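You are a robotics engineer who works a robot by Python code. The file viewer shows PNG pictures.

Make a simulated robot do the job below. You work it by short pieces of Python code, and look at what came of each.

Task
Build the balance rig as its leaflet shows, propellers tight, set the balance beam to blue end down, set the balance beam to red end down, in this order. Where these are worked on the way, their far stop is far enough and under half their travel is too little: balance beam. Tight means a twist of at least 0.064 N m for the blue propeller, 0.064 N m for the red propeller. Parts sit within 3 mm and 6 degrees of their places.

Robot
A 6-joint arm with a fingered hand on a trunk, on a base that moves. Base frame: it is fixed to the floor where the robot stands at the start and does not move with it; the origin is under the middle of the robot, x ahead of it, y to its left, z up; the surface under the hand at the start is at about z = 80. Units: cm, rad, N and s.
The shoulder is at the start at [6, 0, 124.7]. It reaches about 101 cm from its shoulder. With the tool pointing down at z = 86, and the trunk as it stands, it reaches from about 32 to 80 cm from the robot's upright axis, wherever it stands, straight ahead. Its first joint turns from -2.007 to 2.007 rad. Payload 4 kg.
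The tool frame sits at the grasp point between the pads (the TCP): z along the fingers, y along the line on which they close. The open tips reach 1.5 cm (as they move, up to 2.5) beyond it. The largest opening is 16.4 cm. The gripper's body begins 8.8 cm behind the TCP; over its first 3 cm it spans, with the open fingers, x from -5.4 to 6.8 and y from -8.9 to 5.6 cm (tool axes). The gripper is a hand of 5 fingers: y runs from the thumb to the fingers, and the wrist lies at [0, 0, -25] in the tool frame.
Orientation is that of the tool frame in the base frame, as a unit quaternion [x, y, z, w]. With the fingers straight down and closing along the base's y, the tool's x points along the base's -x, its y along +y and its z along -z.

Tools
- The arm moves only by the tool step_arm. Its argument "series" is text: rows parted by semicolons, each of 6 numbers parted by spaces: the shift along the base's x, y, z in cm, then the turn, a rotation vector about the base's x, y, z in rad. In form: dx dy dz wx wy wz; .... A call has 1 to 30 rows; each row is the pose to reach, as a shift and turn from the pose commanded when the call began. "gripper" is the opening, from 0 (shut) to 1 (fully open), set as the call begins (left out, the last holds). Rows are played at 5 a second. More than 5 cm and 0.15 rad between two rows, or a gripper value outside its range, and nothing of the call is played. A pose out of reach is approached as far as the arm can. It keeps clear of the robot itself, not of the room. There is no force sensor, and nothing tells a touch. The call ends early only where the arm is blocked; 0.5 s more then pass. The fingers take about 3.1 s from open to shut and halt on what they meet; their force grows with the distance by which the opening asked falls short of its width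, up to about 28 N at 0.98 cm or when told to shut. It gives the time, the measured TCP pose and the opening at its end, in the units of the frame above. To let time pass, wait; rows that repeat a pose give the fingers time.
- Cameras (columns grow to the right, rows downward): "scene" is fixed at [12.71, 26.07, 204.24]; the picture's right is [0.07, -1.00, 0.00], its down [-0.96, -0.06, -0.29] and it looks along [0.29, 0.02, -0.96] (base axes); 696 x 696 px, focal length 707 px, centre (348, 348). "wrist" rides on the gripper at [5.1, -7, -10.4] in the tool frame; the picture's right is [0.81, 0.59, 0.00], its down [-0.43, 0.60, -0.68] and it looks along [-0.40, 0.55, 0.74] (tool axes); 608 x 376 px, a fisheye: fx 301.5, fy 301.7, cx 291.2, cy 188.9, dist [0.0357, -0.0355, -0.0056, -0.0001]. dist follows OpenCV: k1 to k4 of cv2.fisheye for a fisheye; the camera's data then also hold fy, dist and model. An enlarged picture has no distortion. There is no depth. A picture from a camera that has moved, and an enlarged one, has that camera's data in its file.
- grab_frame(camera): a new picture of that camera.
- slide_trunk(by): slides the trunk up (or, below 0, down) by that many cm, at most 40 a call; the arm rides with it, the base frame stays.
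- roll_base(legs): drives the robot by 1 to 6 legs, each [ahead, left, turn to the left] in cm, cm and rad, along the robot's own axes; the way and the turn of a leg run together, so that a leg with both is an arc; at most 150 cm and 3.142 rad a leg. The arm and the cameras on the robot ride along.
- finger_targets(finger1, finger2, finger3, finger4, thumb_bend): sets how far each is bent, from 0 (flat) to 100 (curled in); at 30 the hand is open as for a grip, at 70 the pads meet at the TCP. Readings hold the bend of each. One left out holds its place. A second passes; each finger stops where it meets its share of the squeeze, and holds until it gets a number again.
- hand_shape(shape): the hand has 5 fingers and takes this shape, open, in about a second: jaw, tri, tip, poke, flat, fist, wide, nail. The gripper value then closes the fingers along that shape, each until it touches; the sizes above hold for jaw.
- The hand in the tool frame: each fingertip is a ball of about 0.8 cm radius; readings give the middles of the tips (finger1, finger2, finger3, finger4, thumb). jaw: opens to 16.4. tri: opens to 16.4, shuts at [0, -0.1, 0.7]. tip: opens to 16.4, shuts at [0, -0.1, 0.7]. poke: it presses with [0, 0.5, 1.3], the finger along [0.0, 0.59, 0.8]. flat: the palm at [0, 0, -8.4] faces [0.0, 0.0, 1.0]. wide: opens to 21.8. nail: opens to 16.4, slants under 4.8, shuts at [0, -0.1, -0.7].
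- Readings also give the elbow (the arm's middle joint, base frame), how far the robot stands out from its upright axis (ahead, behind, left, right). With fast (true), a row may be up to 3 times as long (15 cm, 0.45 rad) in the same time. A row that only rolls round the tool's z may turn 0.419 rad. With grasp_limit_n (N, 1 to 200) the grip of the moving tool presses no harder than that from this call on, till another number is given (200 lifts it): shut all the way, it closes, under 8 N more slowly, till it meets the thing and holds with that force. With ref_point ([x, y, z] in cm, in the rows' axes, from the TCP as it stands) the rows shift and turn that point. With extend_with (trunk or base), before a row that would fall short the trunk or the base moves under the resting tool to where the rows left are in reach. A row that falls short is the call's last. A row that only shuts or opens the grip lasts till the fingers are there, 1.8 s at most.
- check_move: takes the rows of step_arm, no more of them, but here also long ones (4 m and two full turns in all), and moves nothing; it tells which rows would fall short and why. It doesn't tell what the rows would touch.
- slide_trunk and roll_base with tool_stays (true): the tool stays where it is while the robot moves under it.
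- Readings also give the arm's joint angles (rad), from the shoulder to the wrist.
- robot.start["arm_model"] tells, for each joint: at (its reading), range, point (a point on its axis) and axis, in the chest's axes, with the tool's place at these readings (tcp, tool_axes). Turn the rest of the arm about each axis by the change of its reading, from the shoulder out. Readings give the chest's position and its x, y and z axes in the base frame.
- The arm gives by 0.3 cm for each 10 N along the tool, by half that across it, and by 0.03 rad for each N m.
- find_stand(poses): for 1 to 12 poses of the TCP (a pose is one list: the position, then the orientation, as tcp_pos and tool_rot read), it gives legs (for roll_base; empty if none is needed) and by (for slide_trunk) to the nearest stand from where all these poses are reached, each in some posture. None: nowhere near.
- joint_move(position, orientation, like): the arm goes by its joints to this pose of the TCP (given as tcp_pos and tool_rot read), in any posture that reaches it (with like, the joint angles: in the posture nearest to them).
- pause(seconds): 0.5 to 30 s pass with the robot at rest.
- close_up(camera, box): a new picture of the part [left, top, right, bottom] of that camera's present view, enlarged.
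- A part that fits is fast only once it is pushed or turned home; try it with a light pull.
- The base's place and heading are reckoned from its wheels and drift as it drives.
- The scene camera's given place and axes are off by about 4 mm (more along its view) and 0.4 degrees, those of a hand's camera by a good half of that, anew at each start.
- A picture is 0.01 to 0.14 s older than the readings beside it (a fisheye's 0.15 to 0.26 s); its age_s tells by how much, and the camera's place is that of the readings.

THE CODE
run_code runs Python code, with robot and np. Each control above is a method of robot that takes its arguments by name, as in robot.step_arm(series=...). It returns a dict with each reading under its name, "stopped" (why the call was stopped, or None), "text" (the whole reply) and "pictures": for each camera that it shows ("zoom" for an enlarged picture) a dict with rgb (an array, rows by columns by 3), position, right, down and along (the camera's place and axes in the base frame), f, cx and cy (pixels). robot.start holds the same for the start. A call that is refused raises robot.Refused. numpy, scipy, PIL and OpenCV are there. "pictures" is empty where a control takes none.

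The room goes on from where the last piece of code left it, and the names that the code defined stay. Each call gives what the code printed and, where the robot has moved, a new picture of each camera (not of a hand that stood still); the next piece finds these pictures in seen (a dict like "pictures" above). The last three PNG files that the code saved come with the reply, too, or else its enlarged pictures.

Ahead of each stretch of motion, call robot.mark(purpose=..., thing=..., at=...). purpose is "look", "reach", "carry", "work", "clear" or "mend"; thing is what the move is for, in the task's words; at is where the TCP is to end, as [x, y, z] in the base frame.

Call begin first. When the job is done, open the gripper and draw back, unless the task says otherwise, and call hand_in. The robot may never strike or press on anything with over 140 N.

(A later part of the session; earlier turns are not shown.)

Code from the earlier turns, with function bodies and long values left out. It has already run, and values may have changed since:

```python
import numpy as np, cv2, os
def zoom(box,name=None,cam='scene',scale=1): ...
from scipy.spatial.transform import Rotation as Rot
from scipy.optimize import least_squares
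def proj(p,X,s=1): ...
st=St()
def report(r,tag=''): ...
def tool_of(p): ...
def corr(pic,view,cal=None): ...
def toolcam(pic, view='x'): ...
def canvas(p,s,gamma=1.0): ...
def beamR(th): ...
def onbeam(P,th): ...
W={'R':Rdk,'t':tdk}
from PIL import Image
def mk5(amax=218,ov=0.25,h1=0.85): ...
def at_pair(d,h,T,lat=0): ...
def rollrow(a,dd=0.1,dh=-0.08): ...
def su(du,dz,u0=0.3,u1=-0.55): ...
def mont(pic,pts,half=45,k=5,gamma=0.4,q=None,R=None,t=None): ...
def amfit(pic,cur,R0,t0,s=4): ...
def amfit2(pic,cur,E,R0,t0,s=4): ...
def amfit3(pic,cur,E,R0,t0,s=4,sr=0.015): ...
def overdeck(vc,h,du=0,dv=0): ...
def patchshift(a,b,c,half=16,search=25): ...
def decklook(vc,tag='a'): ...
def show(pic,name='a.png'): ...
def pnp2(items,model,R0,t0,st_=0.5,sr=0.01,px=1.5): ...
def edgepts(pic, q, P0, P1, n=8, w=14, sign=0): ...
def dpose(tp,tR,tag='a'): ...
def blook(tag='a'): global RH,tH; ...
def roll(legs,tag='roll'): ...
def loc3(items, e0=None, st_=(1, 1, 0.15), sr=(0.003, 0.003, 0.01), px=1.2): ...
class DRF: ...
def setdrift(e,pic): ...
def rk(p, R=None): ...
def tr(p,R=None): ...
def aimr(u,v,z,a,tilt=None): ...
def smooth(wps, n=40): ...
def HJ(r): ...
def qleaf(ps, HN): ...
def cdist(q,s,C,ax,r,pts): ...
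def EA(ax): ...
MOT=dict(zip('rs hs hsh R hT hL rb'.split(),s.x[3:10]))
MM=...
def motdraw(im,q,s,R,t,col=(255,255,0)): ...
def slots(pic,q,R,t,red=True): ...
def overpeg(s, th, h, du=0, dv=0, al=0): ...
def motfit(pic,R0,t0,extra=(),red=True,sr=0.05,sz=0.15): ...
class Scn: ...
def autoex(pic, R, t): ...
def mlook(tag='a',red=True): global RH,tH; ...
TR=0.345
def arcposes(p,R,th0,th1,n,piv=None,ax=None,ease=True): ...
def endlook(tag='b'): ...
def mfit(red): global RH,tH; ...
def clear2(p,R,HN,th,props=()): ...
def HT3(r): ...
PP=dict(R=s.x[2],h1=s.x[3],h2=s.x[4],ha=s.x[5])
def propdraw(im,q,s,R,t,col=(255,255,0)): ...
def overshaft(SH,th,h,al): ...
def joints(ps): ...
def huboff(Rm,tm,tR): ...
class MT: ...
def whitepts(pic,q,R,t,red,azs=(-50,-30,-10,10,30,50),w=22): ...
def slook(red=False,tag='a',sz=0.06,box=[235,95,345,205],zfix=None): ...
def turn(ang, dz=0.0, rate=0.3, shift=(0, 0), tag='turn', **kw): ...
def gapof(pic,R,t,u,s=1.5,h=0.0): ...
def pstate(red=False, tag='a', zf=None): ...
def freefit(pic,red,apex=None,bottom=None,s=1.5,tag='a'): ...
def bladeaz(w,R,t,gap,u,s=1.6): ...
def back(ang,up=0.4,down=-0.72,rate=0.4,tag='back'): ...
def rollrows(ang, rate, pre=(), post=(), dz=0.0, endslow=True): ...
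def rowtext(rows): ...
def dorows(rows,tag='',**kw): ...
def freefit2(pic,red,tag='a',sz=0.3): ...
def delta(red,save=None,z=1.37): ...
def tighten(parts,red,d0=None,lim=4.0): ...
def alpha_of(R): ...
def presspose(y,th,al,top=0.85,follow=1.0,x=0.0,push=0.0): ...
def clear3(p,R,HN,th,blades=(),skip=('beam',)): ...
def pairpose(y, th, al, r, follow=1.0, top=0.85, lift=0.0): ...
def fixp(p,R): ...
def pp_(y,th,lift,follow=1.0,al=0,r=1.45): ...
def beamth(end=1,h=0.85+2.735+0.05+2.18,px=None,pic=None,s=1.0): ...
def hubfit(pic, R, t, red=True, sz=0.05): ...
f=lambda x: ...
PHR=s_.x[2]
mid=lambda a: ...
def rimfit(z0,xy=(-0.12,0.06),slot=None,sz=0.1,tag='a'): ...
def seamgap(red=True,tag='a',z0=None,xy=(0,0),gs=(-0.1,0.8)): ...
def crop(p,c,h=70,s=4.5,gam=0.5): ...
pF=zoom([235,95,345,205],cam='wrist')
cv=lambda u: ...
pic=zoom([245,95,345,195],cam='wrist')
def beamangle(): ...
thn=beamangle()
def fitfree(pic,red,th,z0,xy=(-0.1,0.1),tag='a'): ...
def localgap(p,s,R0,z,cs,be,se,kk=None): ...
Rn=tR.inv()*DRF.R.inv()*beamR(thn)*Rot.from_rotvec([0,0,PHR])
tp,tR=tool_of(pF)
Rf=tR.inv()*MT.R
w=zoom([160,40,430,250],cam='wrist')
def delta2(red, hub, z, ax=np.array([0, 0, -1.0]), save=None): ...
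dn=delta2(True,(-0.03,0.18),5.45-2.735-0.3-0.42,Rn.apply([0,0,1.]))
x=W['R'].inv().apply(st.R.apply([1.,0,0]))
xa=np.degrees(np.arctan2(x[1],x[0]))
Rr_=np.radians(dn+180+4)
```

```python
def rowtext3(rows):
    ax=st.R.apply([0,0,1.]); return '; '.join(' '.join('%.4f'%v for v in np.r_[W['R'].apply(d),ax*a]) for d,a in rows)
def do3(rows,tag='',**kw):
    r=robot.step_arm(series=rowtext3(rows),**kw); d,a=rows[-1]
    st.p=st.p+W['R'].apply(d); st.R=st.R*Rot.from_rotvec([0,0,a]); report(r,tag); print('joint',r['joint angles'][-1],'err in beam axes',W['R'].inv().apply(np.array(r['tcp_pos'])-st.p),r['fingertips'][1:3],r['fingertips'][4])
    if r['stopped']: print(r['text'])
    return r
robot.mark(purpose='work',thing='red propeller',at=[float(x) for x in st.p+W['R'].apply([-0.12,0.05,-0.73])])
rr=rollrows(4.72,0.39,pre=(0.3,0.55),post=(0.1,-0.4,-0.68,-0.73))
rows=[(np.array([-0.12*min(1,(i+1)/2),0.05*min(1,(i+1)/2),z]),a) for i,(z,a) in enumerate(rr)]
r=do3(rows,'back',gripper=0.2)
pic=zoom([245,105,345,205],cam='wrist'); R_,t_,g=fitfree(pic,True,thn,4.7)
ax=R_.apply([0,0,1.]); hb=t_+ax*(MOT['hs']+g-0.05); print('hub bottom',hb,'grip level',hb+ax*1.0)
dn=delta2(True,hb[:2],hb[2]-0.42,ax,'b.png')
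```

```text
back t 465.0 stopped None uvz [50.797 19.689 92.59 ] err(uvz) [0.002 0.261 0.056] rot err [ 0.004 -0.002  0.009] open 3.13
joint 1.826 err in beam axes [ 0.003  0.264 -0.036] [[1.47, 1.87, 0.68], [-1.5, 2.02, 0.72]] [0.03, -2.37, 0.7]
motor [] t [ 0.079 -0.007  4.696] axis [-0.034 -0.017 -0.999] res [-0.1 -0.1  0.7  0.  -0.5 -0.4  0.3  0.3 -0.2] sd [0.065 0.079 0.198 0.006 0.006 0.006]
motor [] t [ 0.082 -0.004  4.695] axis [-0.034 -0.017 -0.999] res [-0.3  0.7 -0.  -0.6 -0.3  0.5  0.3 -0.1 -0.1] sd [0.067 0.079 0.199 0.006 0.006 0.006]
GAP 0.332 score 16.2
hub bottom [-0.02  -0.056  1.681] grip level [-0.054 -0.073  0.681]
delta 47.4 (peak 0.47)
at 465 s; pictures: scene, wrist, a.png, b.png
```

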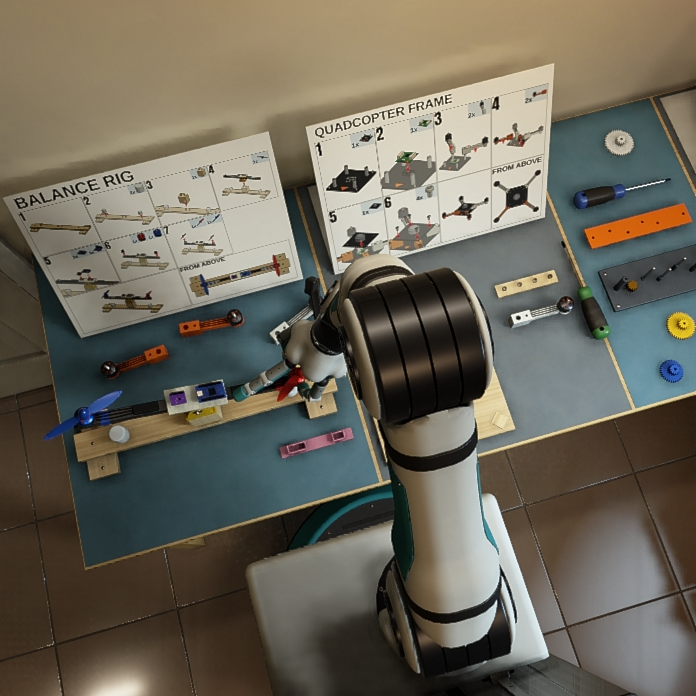

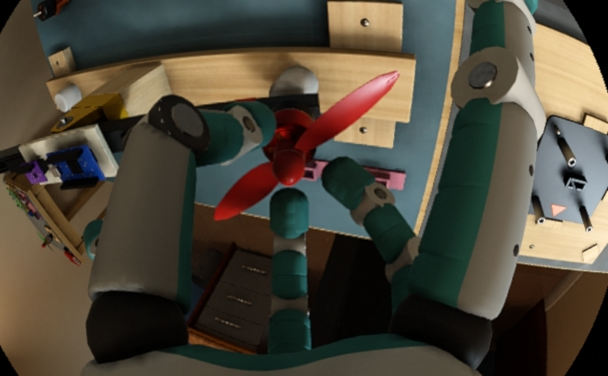

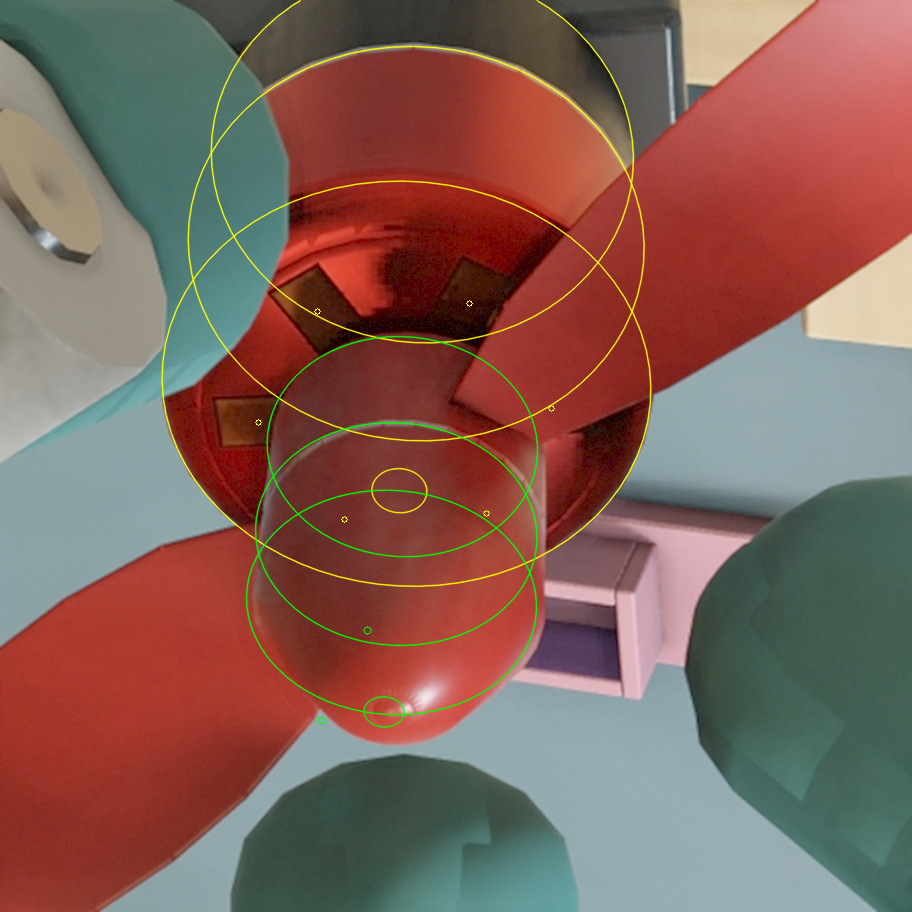

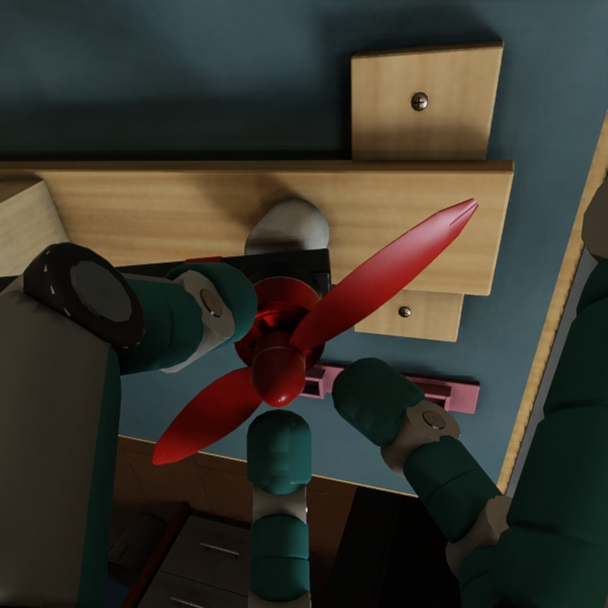

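```python
def delta3(save=None,z=1.3,hub=(0,0)):
    w=zoom([180,40,430,230],save,cam='wrist'); q=toolcam(w); g=cv2.GaussianBlur(w['rgb'].astype(np.float32),(0,0),1.0)
    f=((g[...,0]>1.25*g[...,1]+8)&(g[...,2]>0.75*g[...,1])&(g[...,2]<1.12*g[...,1]+12)).astype(np.float32)
    ds=np.radians(np.arange(-40,60,0.25)); rs=np.arange(3.0,6.1,0.05)
    P=np.stack([np.outer(np.cos(ds),rs)+hub[0],np.outer(np.sin(ds),rs)+hub[1],np.full((len(ds),len(rs)),z)],-1); uv=proj(q,P.reshape(-1,3)).reshape(len(ds),len(rs),2).astype(np.float32)
    I=cv2.remap(f,uv[...,0],uv[...,1],cv2.INTER_LINEAR); s=I.mean(1); i=np.convolve(s,np.ones(21)/21,'same').argmax(); m=np.abs(ds-ds[i])<np.radians(9); s2=I[:,32:].mean(1)
    d=np.degrees((s2[m]*ds[m]).sum()/max(s2[m].sum(),1e-6)); print('delta %.1f (peak %.2f)'%(d,s[i])); return d,s[i]
dpre,_=delta3()
r=do3([(np.zeros(3),0)]*2,'grip',gripper=0.0,grasp_limit_n=10); d0,_=delta3('a.png')
rr=rollrows(-1.0,0.25); s=np.array([a for z,a in rr])/-1.0
r=do3([(np.array([0,-0.12,-0.5])*k,-1.0*k) for k in s]+[(np.array([0,-0.12,-0.5]),-1.0)],'turn ccw'); d1,_=delta3('b.png')
```

```text
delta -9.3 (peak 1.00)
grip t 466.5 stopped None uvz [50.832 19.698 92.64 ] err(uvz) [0.037 0.269 0.106] rot err [ 0.    -0.004  0.009] open 0.87
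joint 1.826 err in beam axes [0.038 0.289 0.008] [[0.72, 1.07, 0.65], [-0.84, 1.11, 0.64]] [-0.03, -1.15, 0.71]
delta -1.8 (peak 1.00)
turn ccw t 468.4 stopped None uvz [50.73  19.649 92.14 ] err(uvz) [-0.065  0.165  0.117] rot err [ 0.005 -0.001  0.008] open 0.85
joint 0.805 err in beam axes [-0.065  0.195  0.054] [[0.72, 1.07, 0.65], [-0.78, 1.02, 0.59]] [-0.03, -1.15, 0.71]
delta -1.8 (peak 0.98)
at 468 s; pictures: scene, wrist, a.png, b.png
```

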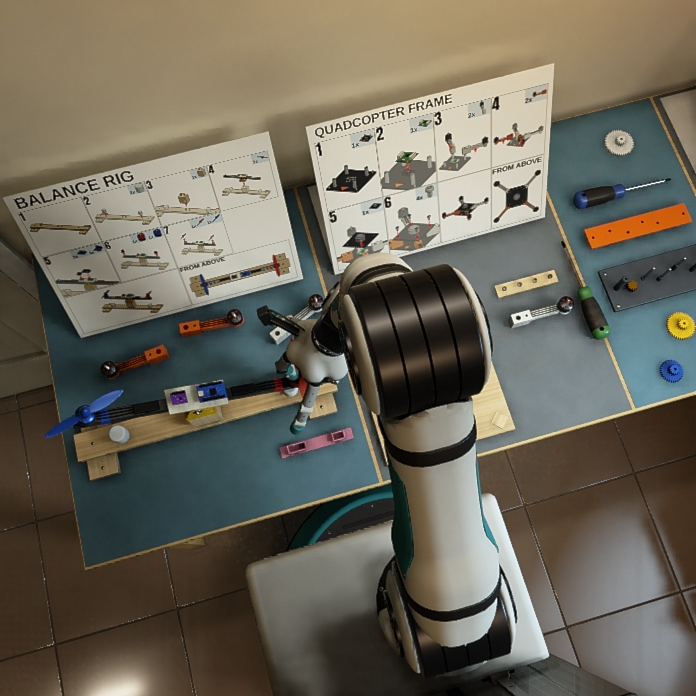

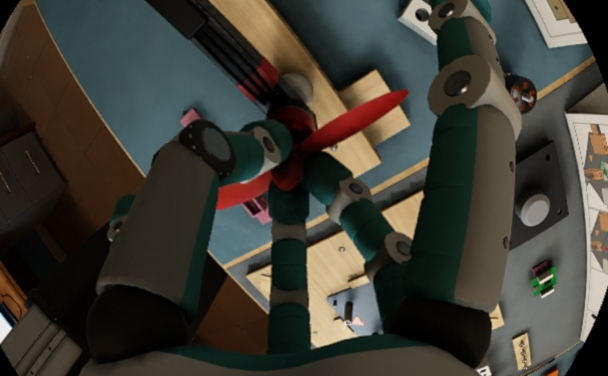

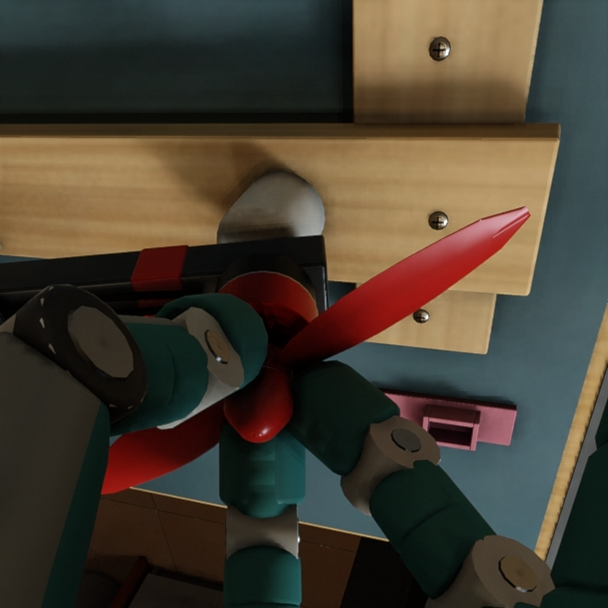

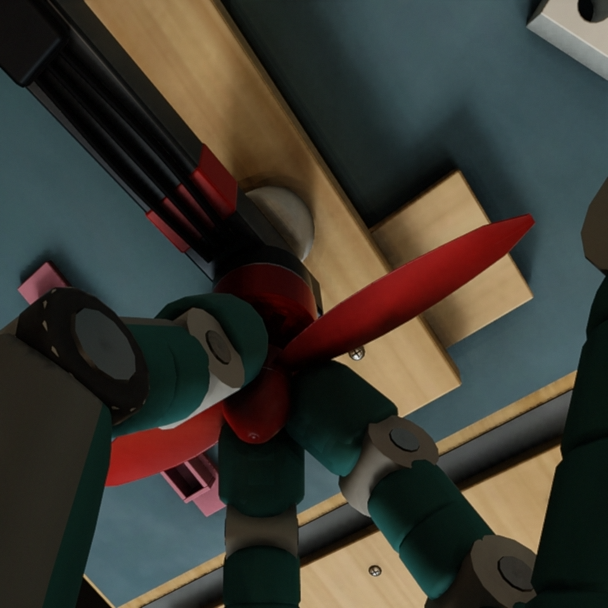

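```python
thn=beamangle()
rr=rollrows(-3.7,0.35); s=np.array([a for z,a in rr])/-3.7; dzz=-max(0,(TR-thn)*16.8-0.1); dd=np.array([0,dzz*0.28,dzz-0.045]); print(dd)
r=do3([(dd*min(1,2*k),-3.7*k) for k in s]+[(dd,-3.7)],'turn ccw'); d1,_=delta3('b.png'); thn=beamangle()
```

```text
beam angle 0.351 blue blade az 113.2 r 6.38 [0.7 0.5 0.6 0.5 0.5]
[ 0.     0.    -0.045]
turn ccw t 471.7 stopped None uvz [50.698 19.65  92.15 ] err(uvz) [-0.097  0.15   0.169] rot err [-0.005 -0.003  0.006] open 0.85
joint -2.883 err in beam axes [-0.096  0.199  0.108] [[0.72, 1.07, 0.65], [-0.78, 1.02, 0.59]] [-0.03, -1.15, 0.71]
delta -5.7 (peak 0.31)
beam angle 0.348 blue blade az 113.2 r 6.38 [1.1 0.8 1.  0.8 0.8]
at 472 s; pictures: scene, wrist, b.png
```

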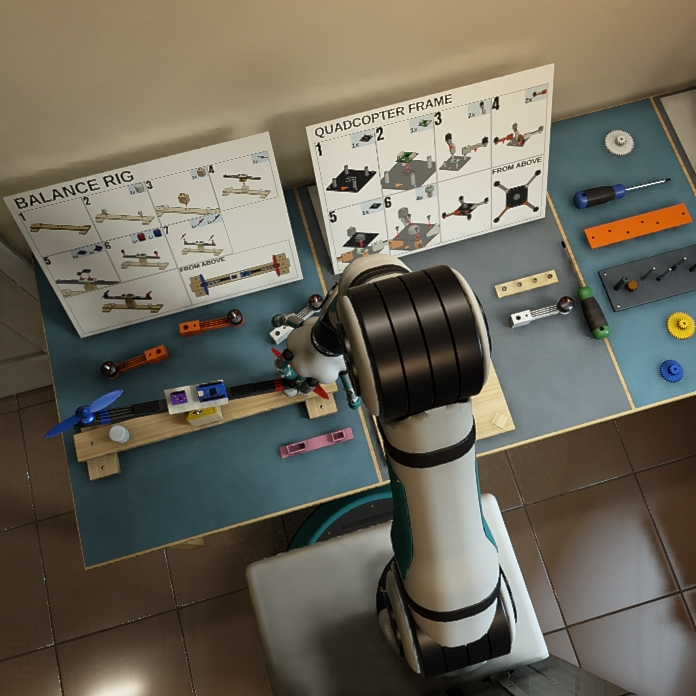

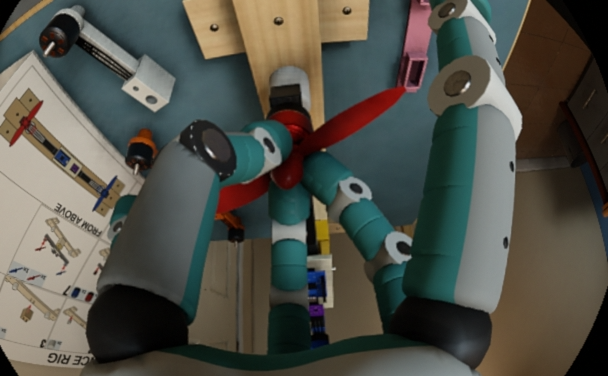

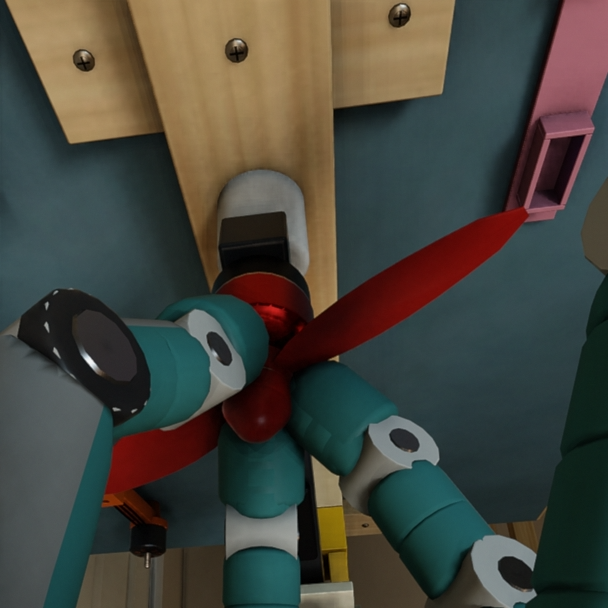

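```python
pG=zoom([245,105,345,205],cam='wrist'); Image.fromarray(canvas(pG,1.5,0.5)).save('b.png')
r=do3([(np.array([0,0,z]),0) for z in(0.0,0.0,0.05,0.4,0.85,1.25,1.4,1.4)],'let go',gripper=0.22)
thn=beamangle(); pic=zoom([245,95,345,195],cam='wrist'); R_,t_,g=fitfree(pic,True,thn,6.1)
```

```text
let go t 474.7 stopped None uvz [50.792 19.139 93.38 ] err(uvz) [-0.004  0.113  0.082] rot err [-0.005 -0.005  0.004] open 3.55
joint -2.843 err in beam axes [-0.003  0.134  0.039] [[1.55, 2.13, 0.7], [-1.48, 2.12, 0.64]] [0.0, -2.62, 0.76]
beam angle 0.347 blue blade az 113.2 r 6.38 [1.  0.7 0.9 0.7 0.7]
motor ['F'] t [-0.331  0.307  6.569] axis [-0.001 -0.015 -1.   ] res [ 1.1  0.9  1.7  0.9 -0.4 -1.1 -0.9  0.  -0.6 -0.5  0.6] sd [0.038 0.034 0.106 0.005 0.006 0.005]
motor ['F'] t [-0.342  0.3    6.576] axis [ 0.001 -0.012 -1.   ] res [ 0.7  0.8  1.3  0.9  0.4 -0.9 -1.2 -0.6 -0.5 -0.7 -0.2  1.4] sd [0.038 0.033 0.104 0.005 0.005 0.005]
GAP 0.424 score 25.4
at 475 s; pictures: scene, wrist, b.png, a.png
```

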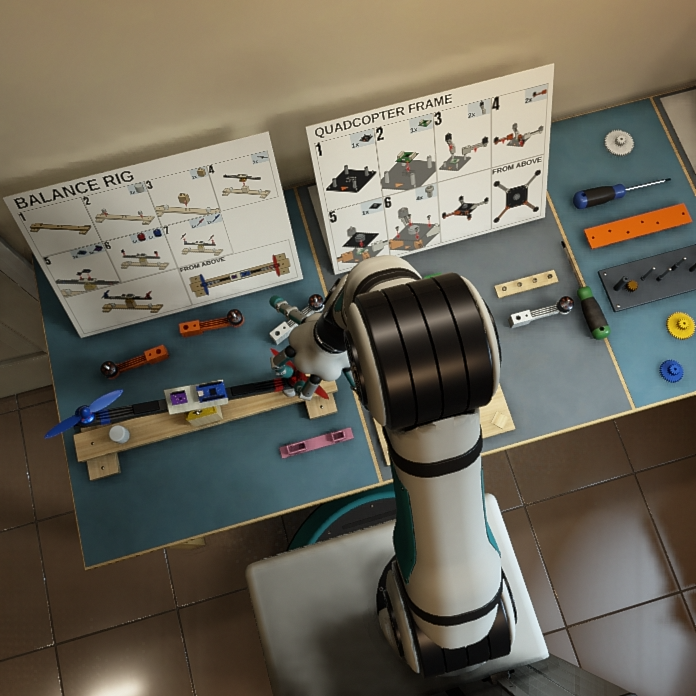

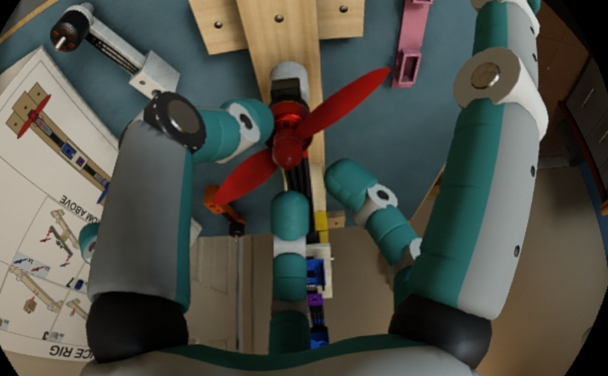

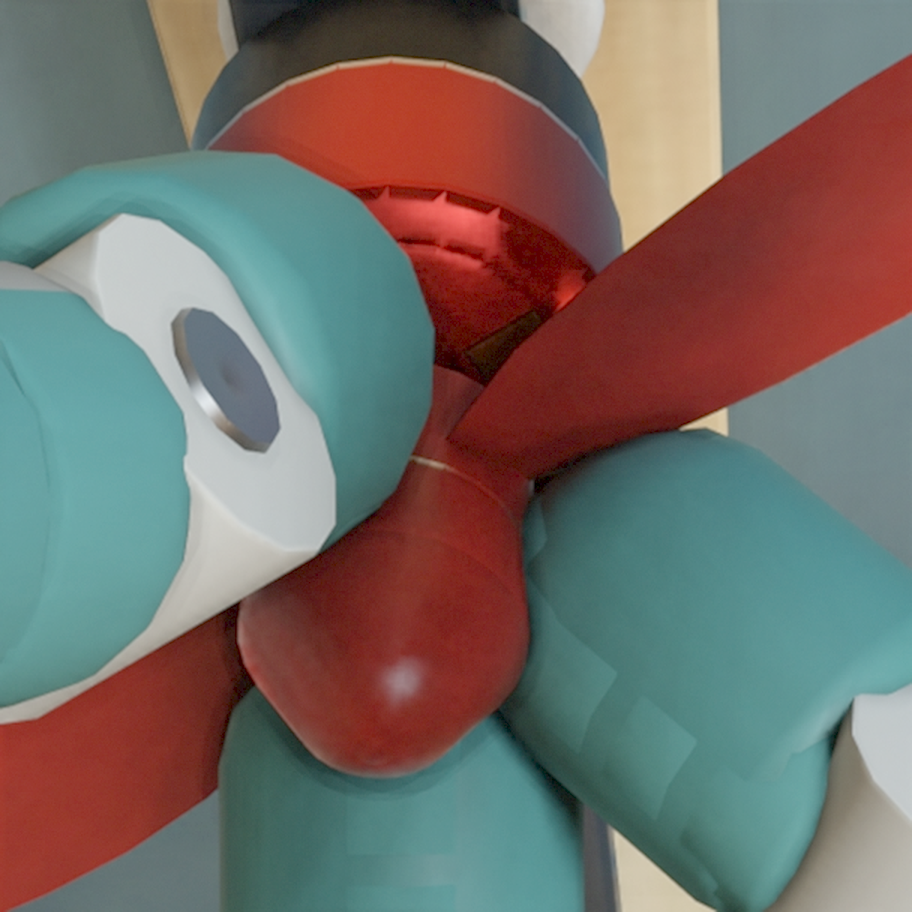

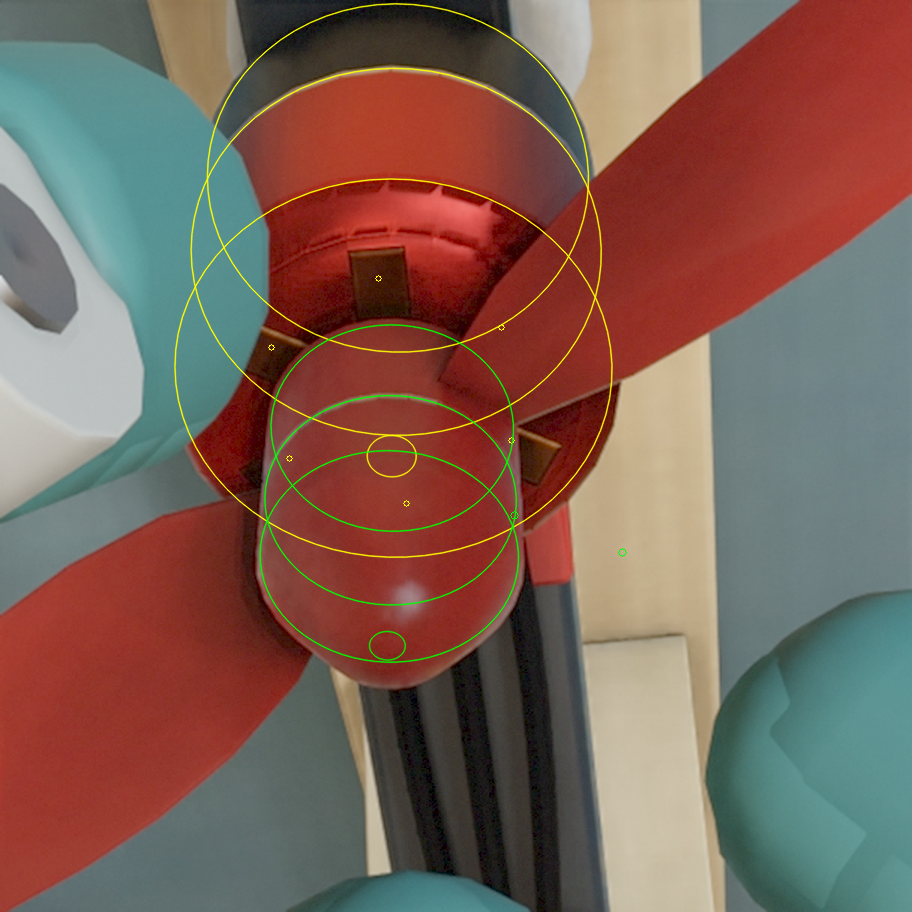

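```python
pC=zoom([268,108,318,158],cam='wrist'); Image.fromarray(canvas(pC,2.0,0.5)[100:1100,100:1100]).save('a.png')
Image.fromarray(canvas(pF,3.0,0.5)[500:1500,420:1420]).save('b.png')
print(pC['f'],pF['f'],pic['f'])
```

```text
2268.1 1599.2 1762.8
at 475 s; pictures: a.png, b.png
```

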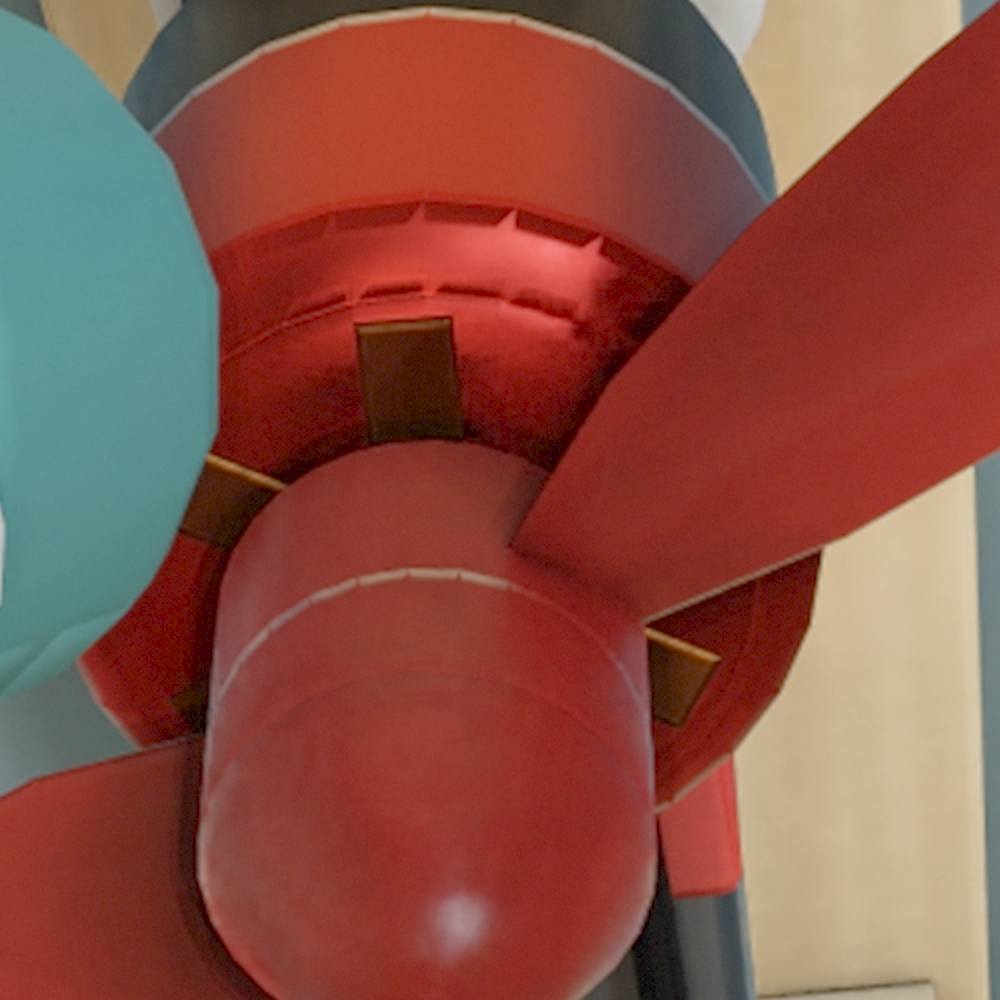

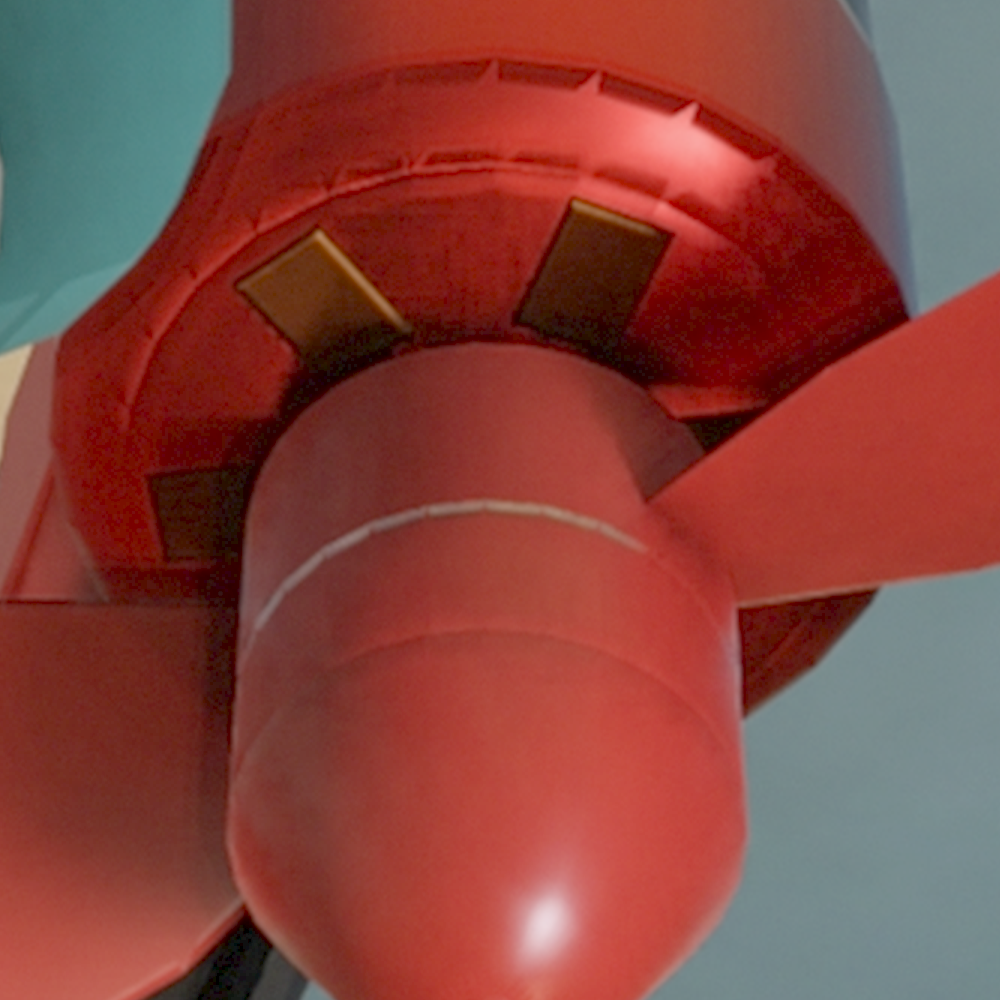

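```python
def mk(p,s,off,R0,z0,cor,be,se,s2):
    f=lambda L_:[(np.array(u,float)+off) for u in L_]
    return dict(q=toolcam(p),s=s,R=R0,z=z0,cor=[(k,np.array(u,float)+off) for k,u in cor],be=f(be),se=f(se),s2=f(s2))
tp,tR=tool_of(pC); RC=tR.inv()*MT.R
VA=mk(pF,3.0,np.array([420,500]),Rf,4.95,[('o',(575,199)),('o',(671,235)),('i',(517,322)),('o',(236,287)),('o',(319,228)),('i',(414,332)),('o',(149,475)),('o',(165,560))],[(260,470),(330,388),(400,353),(480,343),(570,353),(640,390),(700,450)],[(258,625),(320,557),(400,520),(480,506),(560,516),(640,546)],[(350,660),(480,628),(620,658)])
VC=mk(pC,2.0,np.array([100,100]),RC,6.37,[('o',(355,323)),('o',(454,317)),('i',(371,442)),('i',(463,438)),('o',(720,659)),('o',(682,727)),('o',(170,698))],[(290,485),(350,452),(430,440),(500,450),(545,470),(235,555)],[(225,680),(310,600),(410,573),(460,575),(550,605),(620,665)],[(310,705),(430,675),(560,715)])
VB=mk(pic,1.5,np.array([0,0]),Rn,5.6,[('o',(384,303)),('o',(443,301)),('i',(391,375)),('i',(447,373)),('o',(564,354)),('o',(593,392)),('i',(497,392)),('o',(596,502)),('o',(571,540))],[(375,386),(420,377),(470,385),(520,412),(545,445)],[(340,487),(420,465),(500,485),(540,522)],[(420,532)])
def gapfit(Vs,tilt=False,verbose=True):
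    def corner(ph,j,sg,kind,G): 
        a=ph+j*np.pi/3; er=np.array([np.cos(a),np.sin(a),0]); return er*(G[0] if kind=='o' else G[1])+np.cross([0,0,1.],er)*sg*G[2]+[0,0,MOT['hs']]
    ph0=np.arctan2(MM['A'][1],MM['A'][0]); G0=np.array([1.06,0.6,0.165,PP['R'],PP['h1'],PP['h2']])
    for V in Vs:
        best=None
        for a in np.arange(-0.5,0.51,0.1):
            for b in np.arange(-0.5,0.51,0.1):
                t=np.array([a,b,V['z']]); C={kd:[(j,sg,proj(V['q'],V['R'].apply(corner(ph0,j,sg,kd,G0))+t,V['s'])) for j in range(6) for sg in(1,-1)] for kd in 'oi'}
                m=[min(C[k],key=lambda c:np.linalg.norm(c[2]-u)) for k,u in V['cor']]; e=sum(np.linalg.norm(c[2]-u) for c,(k,u) in zip(m,V['cor']))
                if best is None or e<best[0]: best=(e,t,[c[:2] for c in m])
        V['t0'],V['m']=best[1],best[2]
    def f(x):
        G=G0+x[:6]; o=[x[:6]/[0.03,0.03,0.02,0.01,0.05,0.05]]
        for i,V in enumerate(Vs):
            y=x[6+9*i:15+9*i]; R=V['R']*Rot.from_rotvec(y[3:6]); t=V['t0']+y[:3]+V['R'].apply([0,0,2.7])-R.apply([0,0,2.7]); ax=R.apply([0,0,1.]); sc=V['q']['f']*V['s']/2000
            o+=[(proj(V['q'],R.apply(corner(ph0,j,sg,k,G))+t,V['s'])-u)/sc for (j,sg),(k,u) in zip(V['m'],V['cor'])]
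            ah=R.apply([y[7],y[8],1.]); ah/=np.linalg.norm(ah); c=t+ax*(MOT['hs']+y[6])
            for key,h in(('be',0),('se',G[4]),('s2',G[5])): o.append(cdist(V['q'],V['s'],c+ah*h,ah,G[3],V[key])/sc)
            o+=[[y[2]/0.12],y[3:6]/[0.006,0.006,0.03],y[7:9]/(0.1 if tilt else 0.001)]
        return np.concatenate(o)
    x0=np.zeros(6+9*len(Vs)); x0[12::9]=0.3; r=least_squares(f,x0,jac='3-point',x_scale=0.1); sd=np.sqrt(np.diag(np.linalg.inv(r.jac.T@r.jac)))
    print('shape',(G0+r.x[:6]).round(3),'rms %.2f'%np.sqrt(np.mean(r.fun**2)))
    for i,V in enumerate(Vs): y=r.x[6+9*i:15+9*i]; print('  t',(V['t0']+y[:3]).round(2),'gap %.3f +- %.3f'%(y[6],sd[12+9*i]),'tilt',y[7:9].round(3))
gapfit([VA,VB,VC]); gapfit([VA,VB,VC],True)
```

```text
shape [1.082 0.604 0.164 0.757 0.844 1.444] rms 0.66
  t [-0.21  0.26  4.92] gap 0.315 +- 0.012 tilt [-0. -0.]
  t [-0.02  0.17  5.61] gap 0.275 +- 0.012 tilt [ 0. -0.]
  t [-0.25  0.17  6.25] gap 0.255 +- 0.014 tilt [0. 0.]
shape [1.083 0.605 0.165 0.755 0.809 1.387] rms 0.57
  t [-0.22  0.27  4.94] gap 0.290 +- 0.024 tilt [0.011 0.03 ]
  t [-0.03  0.17  5.62] gap 0.246 +- 0.025 tilt [0.039 0.004]
  t [-0.27  0.19  6.29] gap 0.222 +- 0.024 tilt [0.032 0.019]
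at 475 s; pictures: none, as the robot has not moved
```

```python
def back(R,dxy=(0,0),down=1.42,lift=(),g=0.2):
    z0=lift[-1] if lift else 0.0
    rr=rollrows(R,0.39,pre=lift,post=(z0-down*0.33,z0-down*0.72,z0-down*0.95,z0-down)); n=len(lift)
    return do3([(np.r_[np.array(dxy)*np.clip((i+1-n)/3,0,1),z],a) for i,(z,a) in enumerate(rr)],'back',gripper=g)
r=back(3.1,(0.05,0.07))
pD=zoom([245,105,345,205],cam='wrist'); dpre,_=delta3()
r=do3([(np.zeros(3),0)]*2,'grip',gripper=0.0,grasp_limit_n=12); d0,_=delta3('a.png'); pE=zoom([245,105,345,205],cam='wrist')
Image.fromarray(np.hstack([canvas(pD,1.2,0.5),canvas(pE,1.2,0.5)])).save('b.png')
```

```text
back t 477.6 stopped None uvz [50.741 19.709 92.11 ] err(uvz) [-0.104  0.137  0.124] rot err [-0.003 -0.001  0.012] open 3.32
joint 0.223 err in beam axes [-0.104  0.171  0.071] [[1.36, 1.88, 0.51], [-1.37, 2.01, 0.61]] [-0.02, -2.37, 0.76]
delta -1.5 (peak 0.23)
grip t 479.3 stopped None uvz [50.744 19.718 92.12 ] err(uvz) [-0.101  0.146  0.134] rot err [-0.003  0.     0.015] open 0.89
joint 0.222 err in beam axes [-0.101  0.183  0.077] [[0.82, 1.21, 0.69], [-0.79, 1.08, 0.7]] [-0.06, -1.16, 0.71]
delta 6.9 (peak 0.14)
at 479 s; pictures: scene, wrist, a.png, b.png
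```

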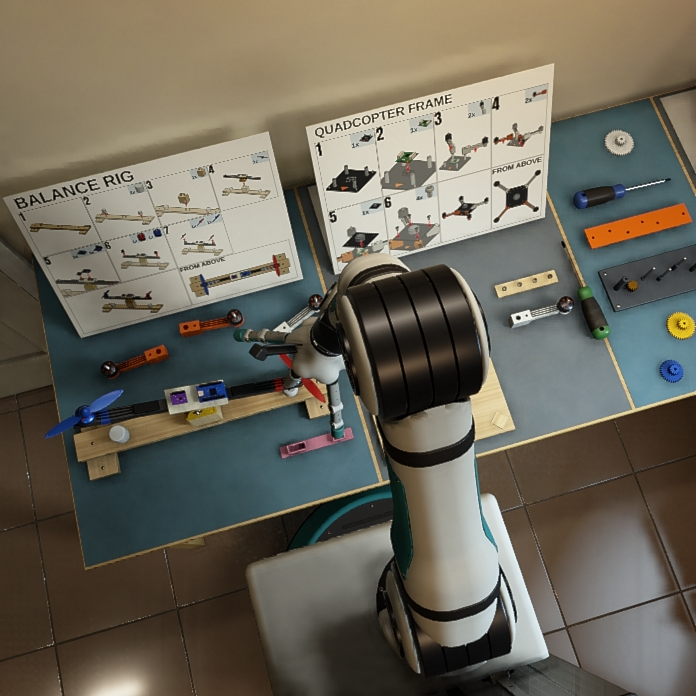

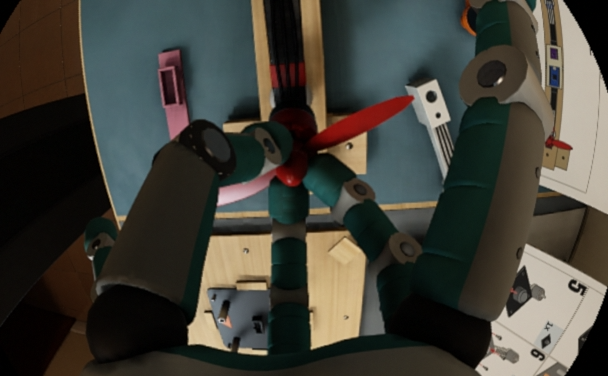

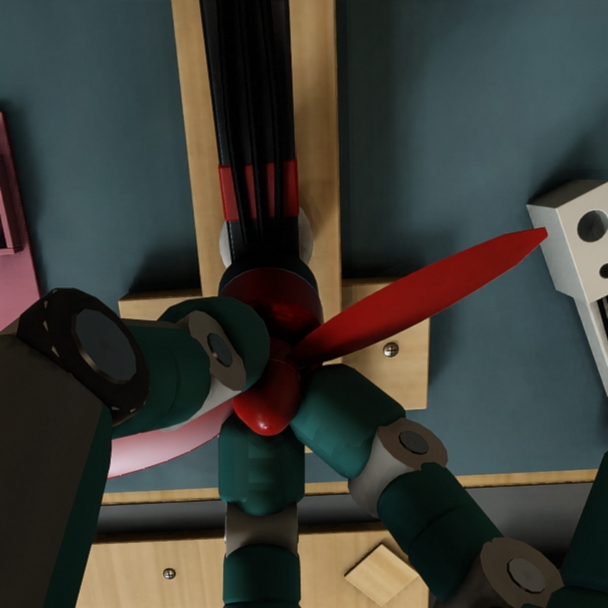

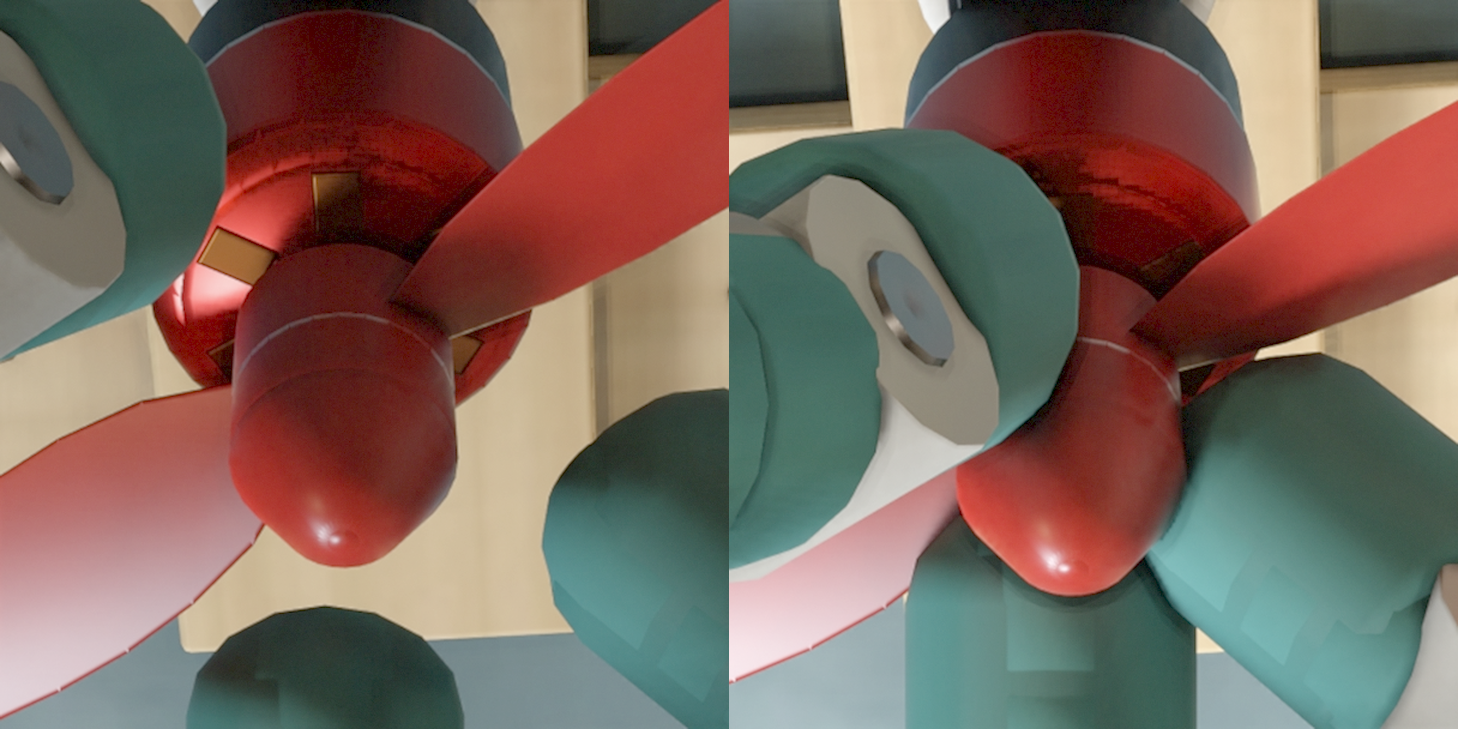

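```python
tp,tR=tool_of(pD); RD=tR.inv()*MT.R
VD=mk(pD,1.2,np.array([0,0]),RD,4.9,[('o',(311,173)),('o',(360,172)),('i',(315,232)),('o',(217,227)),('o',(198,261)),('i',(277,253)),('i',(253,285)),('o',(482,342)),('o',(461,374)),('o',(207,351))],[(262,275),(300,250),(340,243),(380,248),(410,262)],[(245,360),(290,324),(340,314),(385,318),(430,345)],[(335,369)])
gapfit([VA,VB,VC,VD]); gapfit([VA,VB,VC,VD],True)
for V in(VA,VB,VC,VD):
    c=(V['R']*Rot.from_rotvec([0,0,-PHR])).inv().apply(V['q']['position']); print('camera az in beam axes',np.degrees(np.arctan2(c[1],c[0]))%360)
print(beamangle())
```

```text
shape [1.076 0.606 0.164 0.755 0.836 1.436] rms 0.74
  t [-0.19  0.23  4.87] gap 0.315 +- 0.011 tilt [-0.  0.]
  t [-0.    0.14  5.56] gap 0.274 +- 0.012 tilt [ 0. -0.]
  t [-0.23  0.14  6.19] gap 0.254 +- 0.013 tilt [0. 0.]
  t [0.1  0.04 5.1 ] gap 0.380 +- 0.012 tilt [ 0. -0.]
shape [1.077 0.607 0.164 0.753 0.809 1.391] rms 0.67
  t [-0.19  0.24  4.88] gap 0.295 +- 0.023 tilt [0.008 0.025]
  t [-0.    0.14  5.56] gap 0.250 +- 0.024 tilt [0.037 0.   ]
  t [-0.25  0.16  6.23] gap 0.226 +- 0.023 tilt [0.029 0.017]
  t [0.1  0.04 5.11] gap 0.365 +- 0.022 tilt [-0.003 -0.021]
camera az in beam axes 290.5181196652736
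camera az in beam axes 264.40613228825026
camera az in beam axes 262.7321540907175
camera az in beam axes 85.35293434331275
beam angle 0.350 blue blade az 113.3 r 6.38 [0.8 0.6 0.8 0.6 0.6]
0.3499495867174432
at 479 s; pictures: 1185_zoom.png
```

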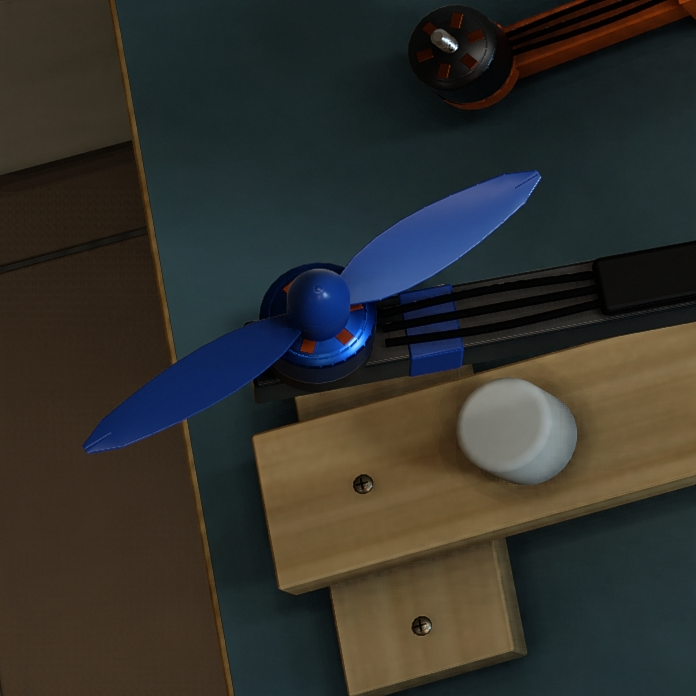

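```python
def delta3(save=None,z=1.35,hub=(0,0)):
    w=zoom([180,40,430,230],save,cam='wrist'); q=toolcam(w); g=cv2.GaussianBlur(w['rgb'].astype(np.float32),(0,0),1.0)
    f=((g[...,0]>1.15*g[...,1]+10)&((g[...,0]>2.2*g[...,1])|((g[...,2]>0.85*g[...,1])&(g[...,2]<1.15*g[...,1]+5)))).astype(np.float32)
    ds=np.radians(np.arange(-40,60,0.25)); rs=np.arange(3.0,6.1,0.05)
    P=np.stack([np.outer(np.cos(ds),rs)+hub[0],np.outer(np.sin(ds),rs)+hub[1],np.full((len(ds),len(rs)),z)],-1); uv=proj(q,P.reshape(-1,3)).reshape(len(ds),len(rs),2).astype(np.float32)
    I=cv2.remap(f,uv[...,0],uv[...,1],cv2.INTER_LINEAR); s=I.mean(1); i=np.convolve(s,np.ones(21)/21,'same').argmax(); m=np.abs(ds-ds[i])<np.radians(9); s2=I[:,32:].mean(1)
    d=np.degrees((s2[m]*ds[m]).sum()/max(s2[m].sum(),1e-6)); print('delta %.1f (peak %.2f)'%(d,s[i])); return d,s[i]
d0,_=delta3()
def turn3(a,pre=(),rate=0.3,tag='turn'):
    rr=rollrows(a,rate,pre=pre,dz=-0.08*abs(a)/6.283); return do3([(np.array([0,0,z]),x) for z,x in rr+[rr[-1]]],tag)
r=turn3(-0.9,pre=(-0.2,-0.3),rate=0.22); d1,_=delta3('a.png'); pH=zoom([245,105,345,205],cam='wrist'); Image.fromarray(canvas(pH,1.5,0.5)).save('b.png')
```

```text
delta 4.2 (peak 1.00)
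turn t 481.5 stopped None uvz [50.773 19.74  91.97 ] err(uvz) [-0.072  0.062  0.277] rot err [-0.001 -0.002  0.007] open 0.92
joint -0.682 err in beam axes [-0.072  0.153  0.24 ] [[0.81, 1.05, 0.69], [-0.84, 0.96, 0.54]] [-0.06, -1.16, 0.71]
delta 5.6 (peak 1.00)
at 482 s; pictures: scene, wrist, a.png, b.png
```

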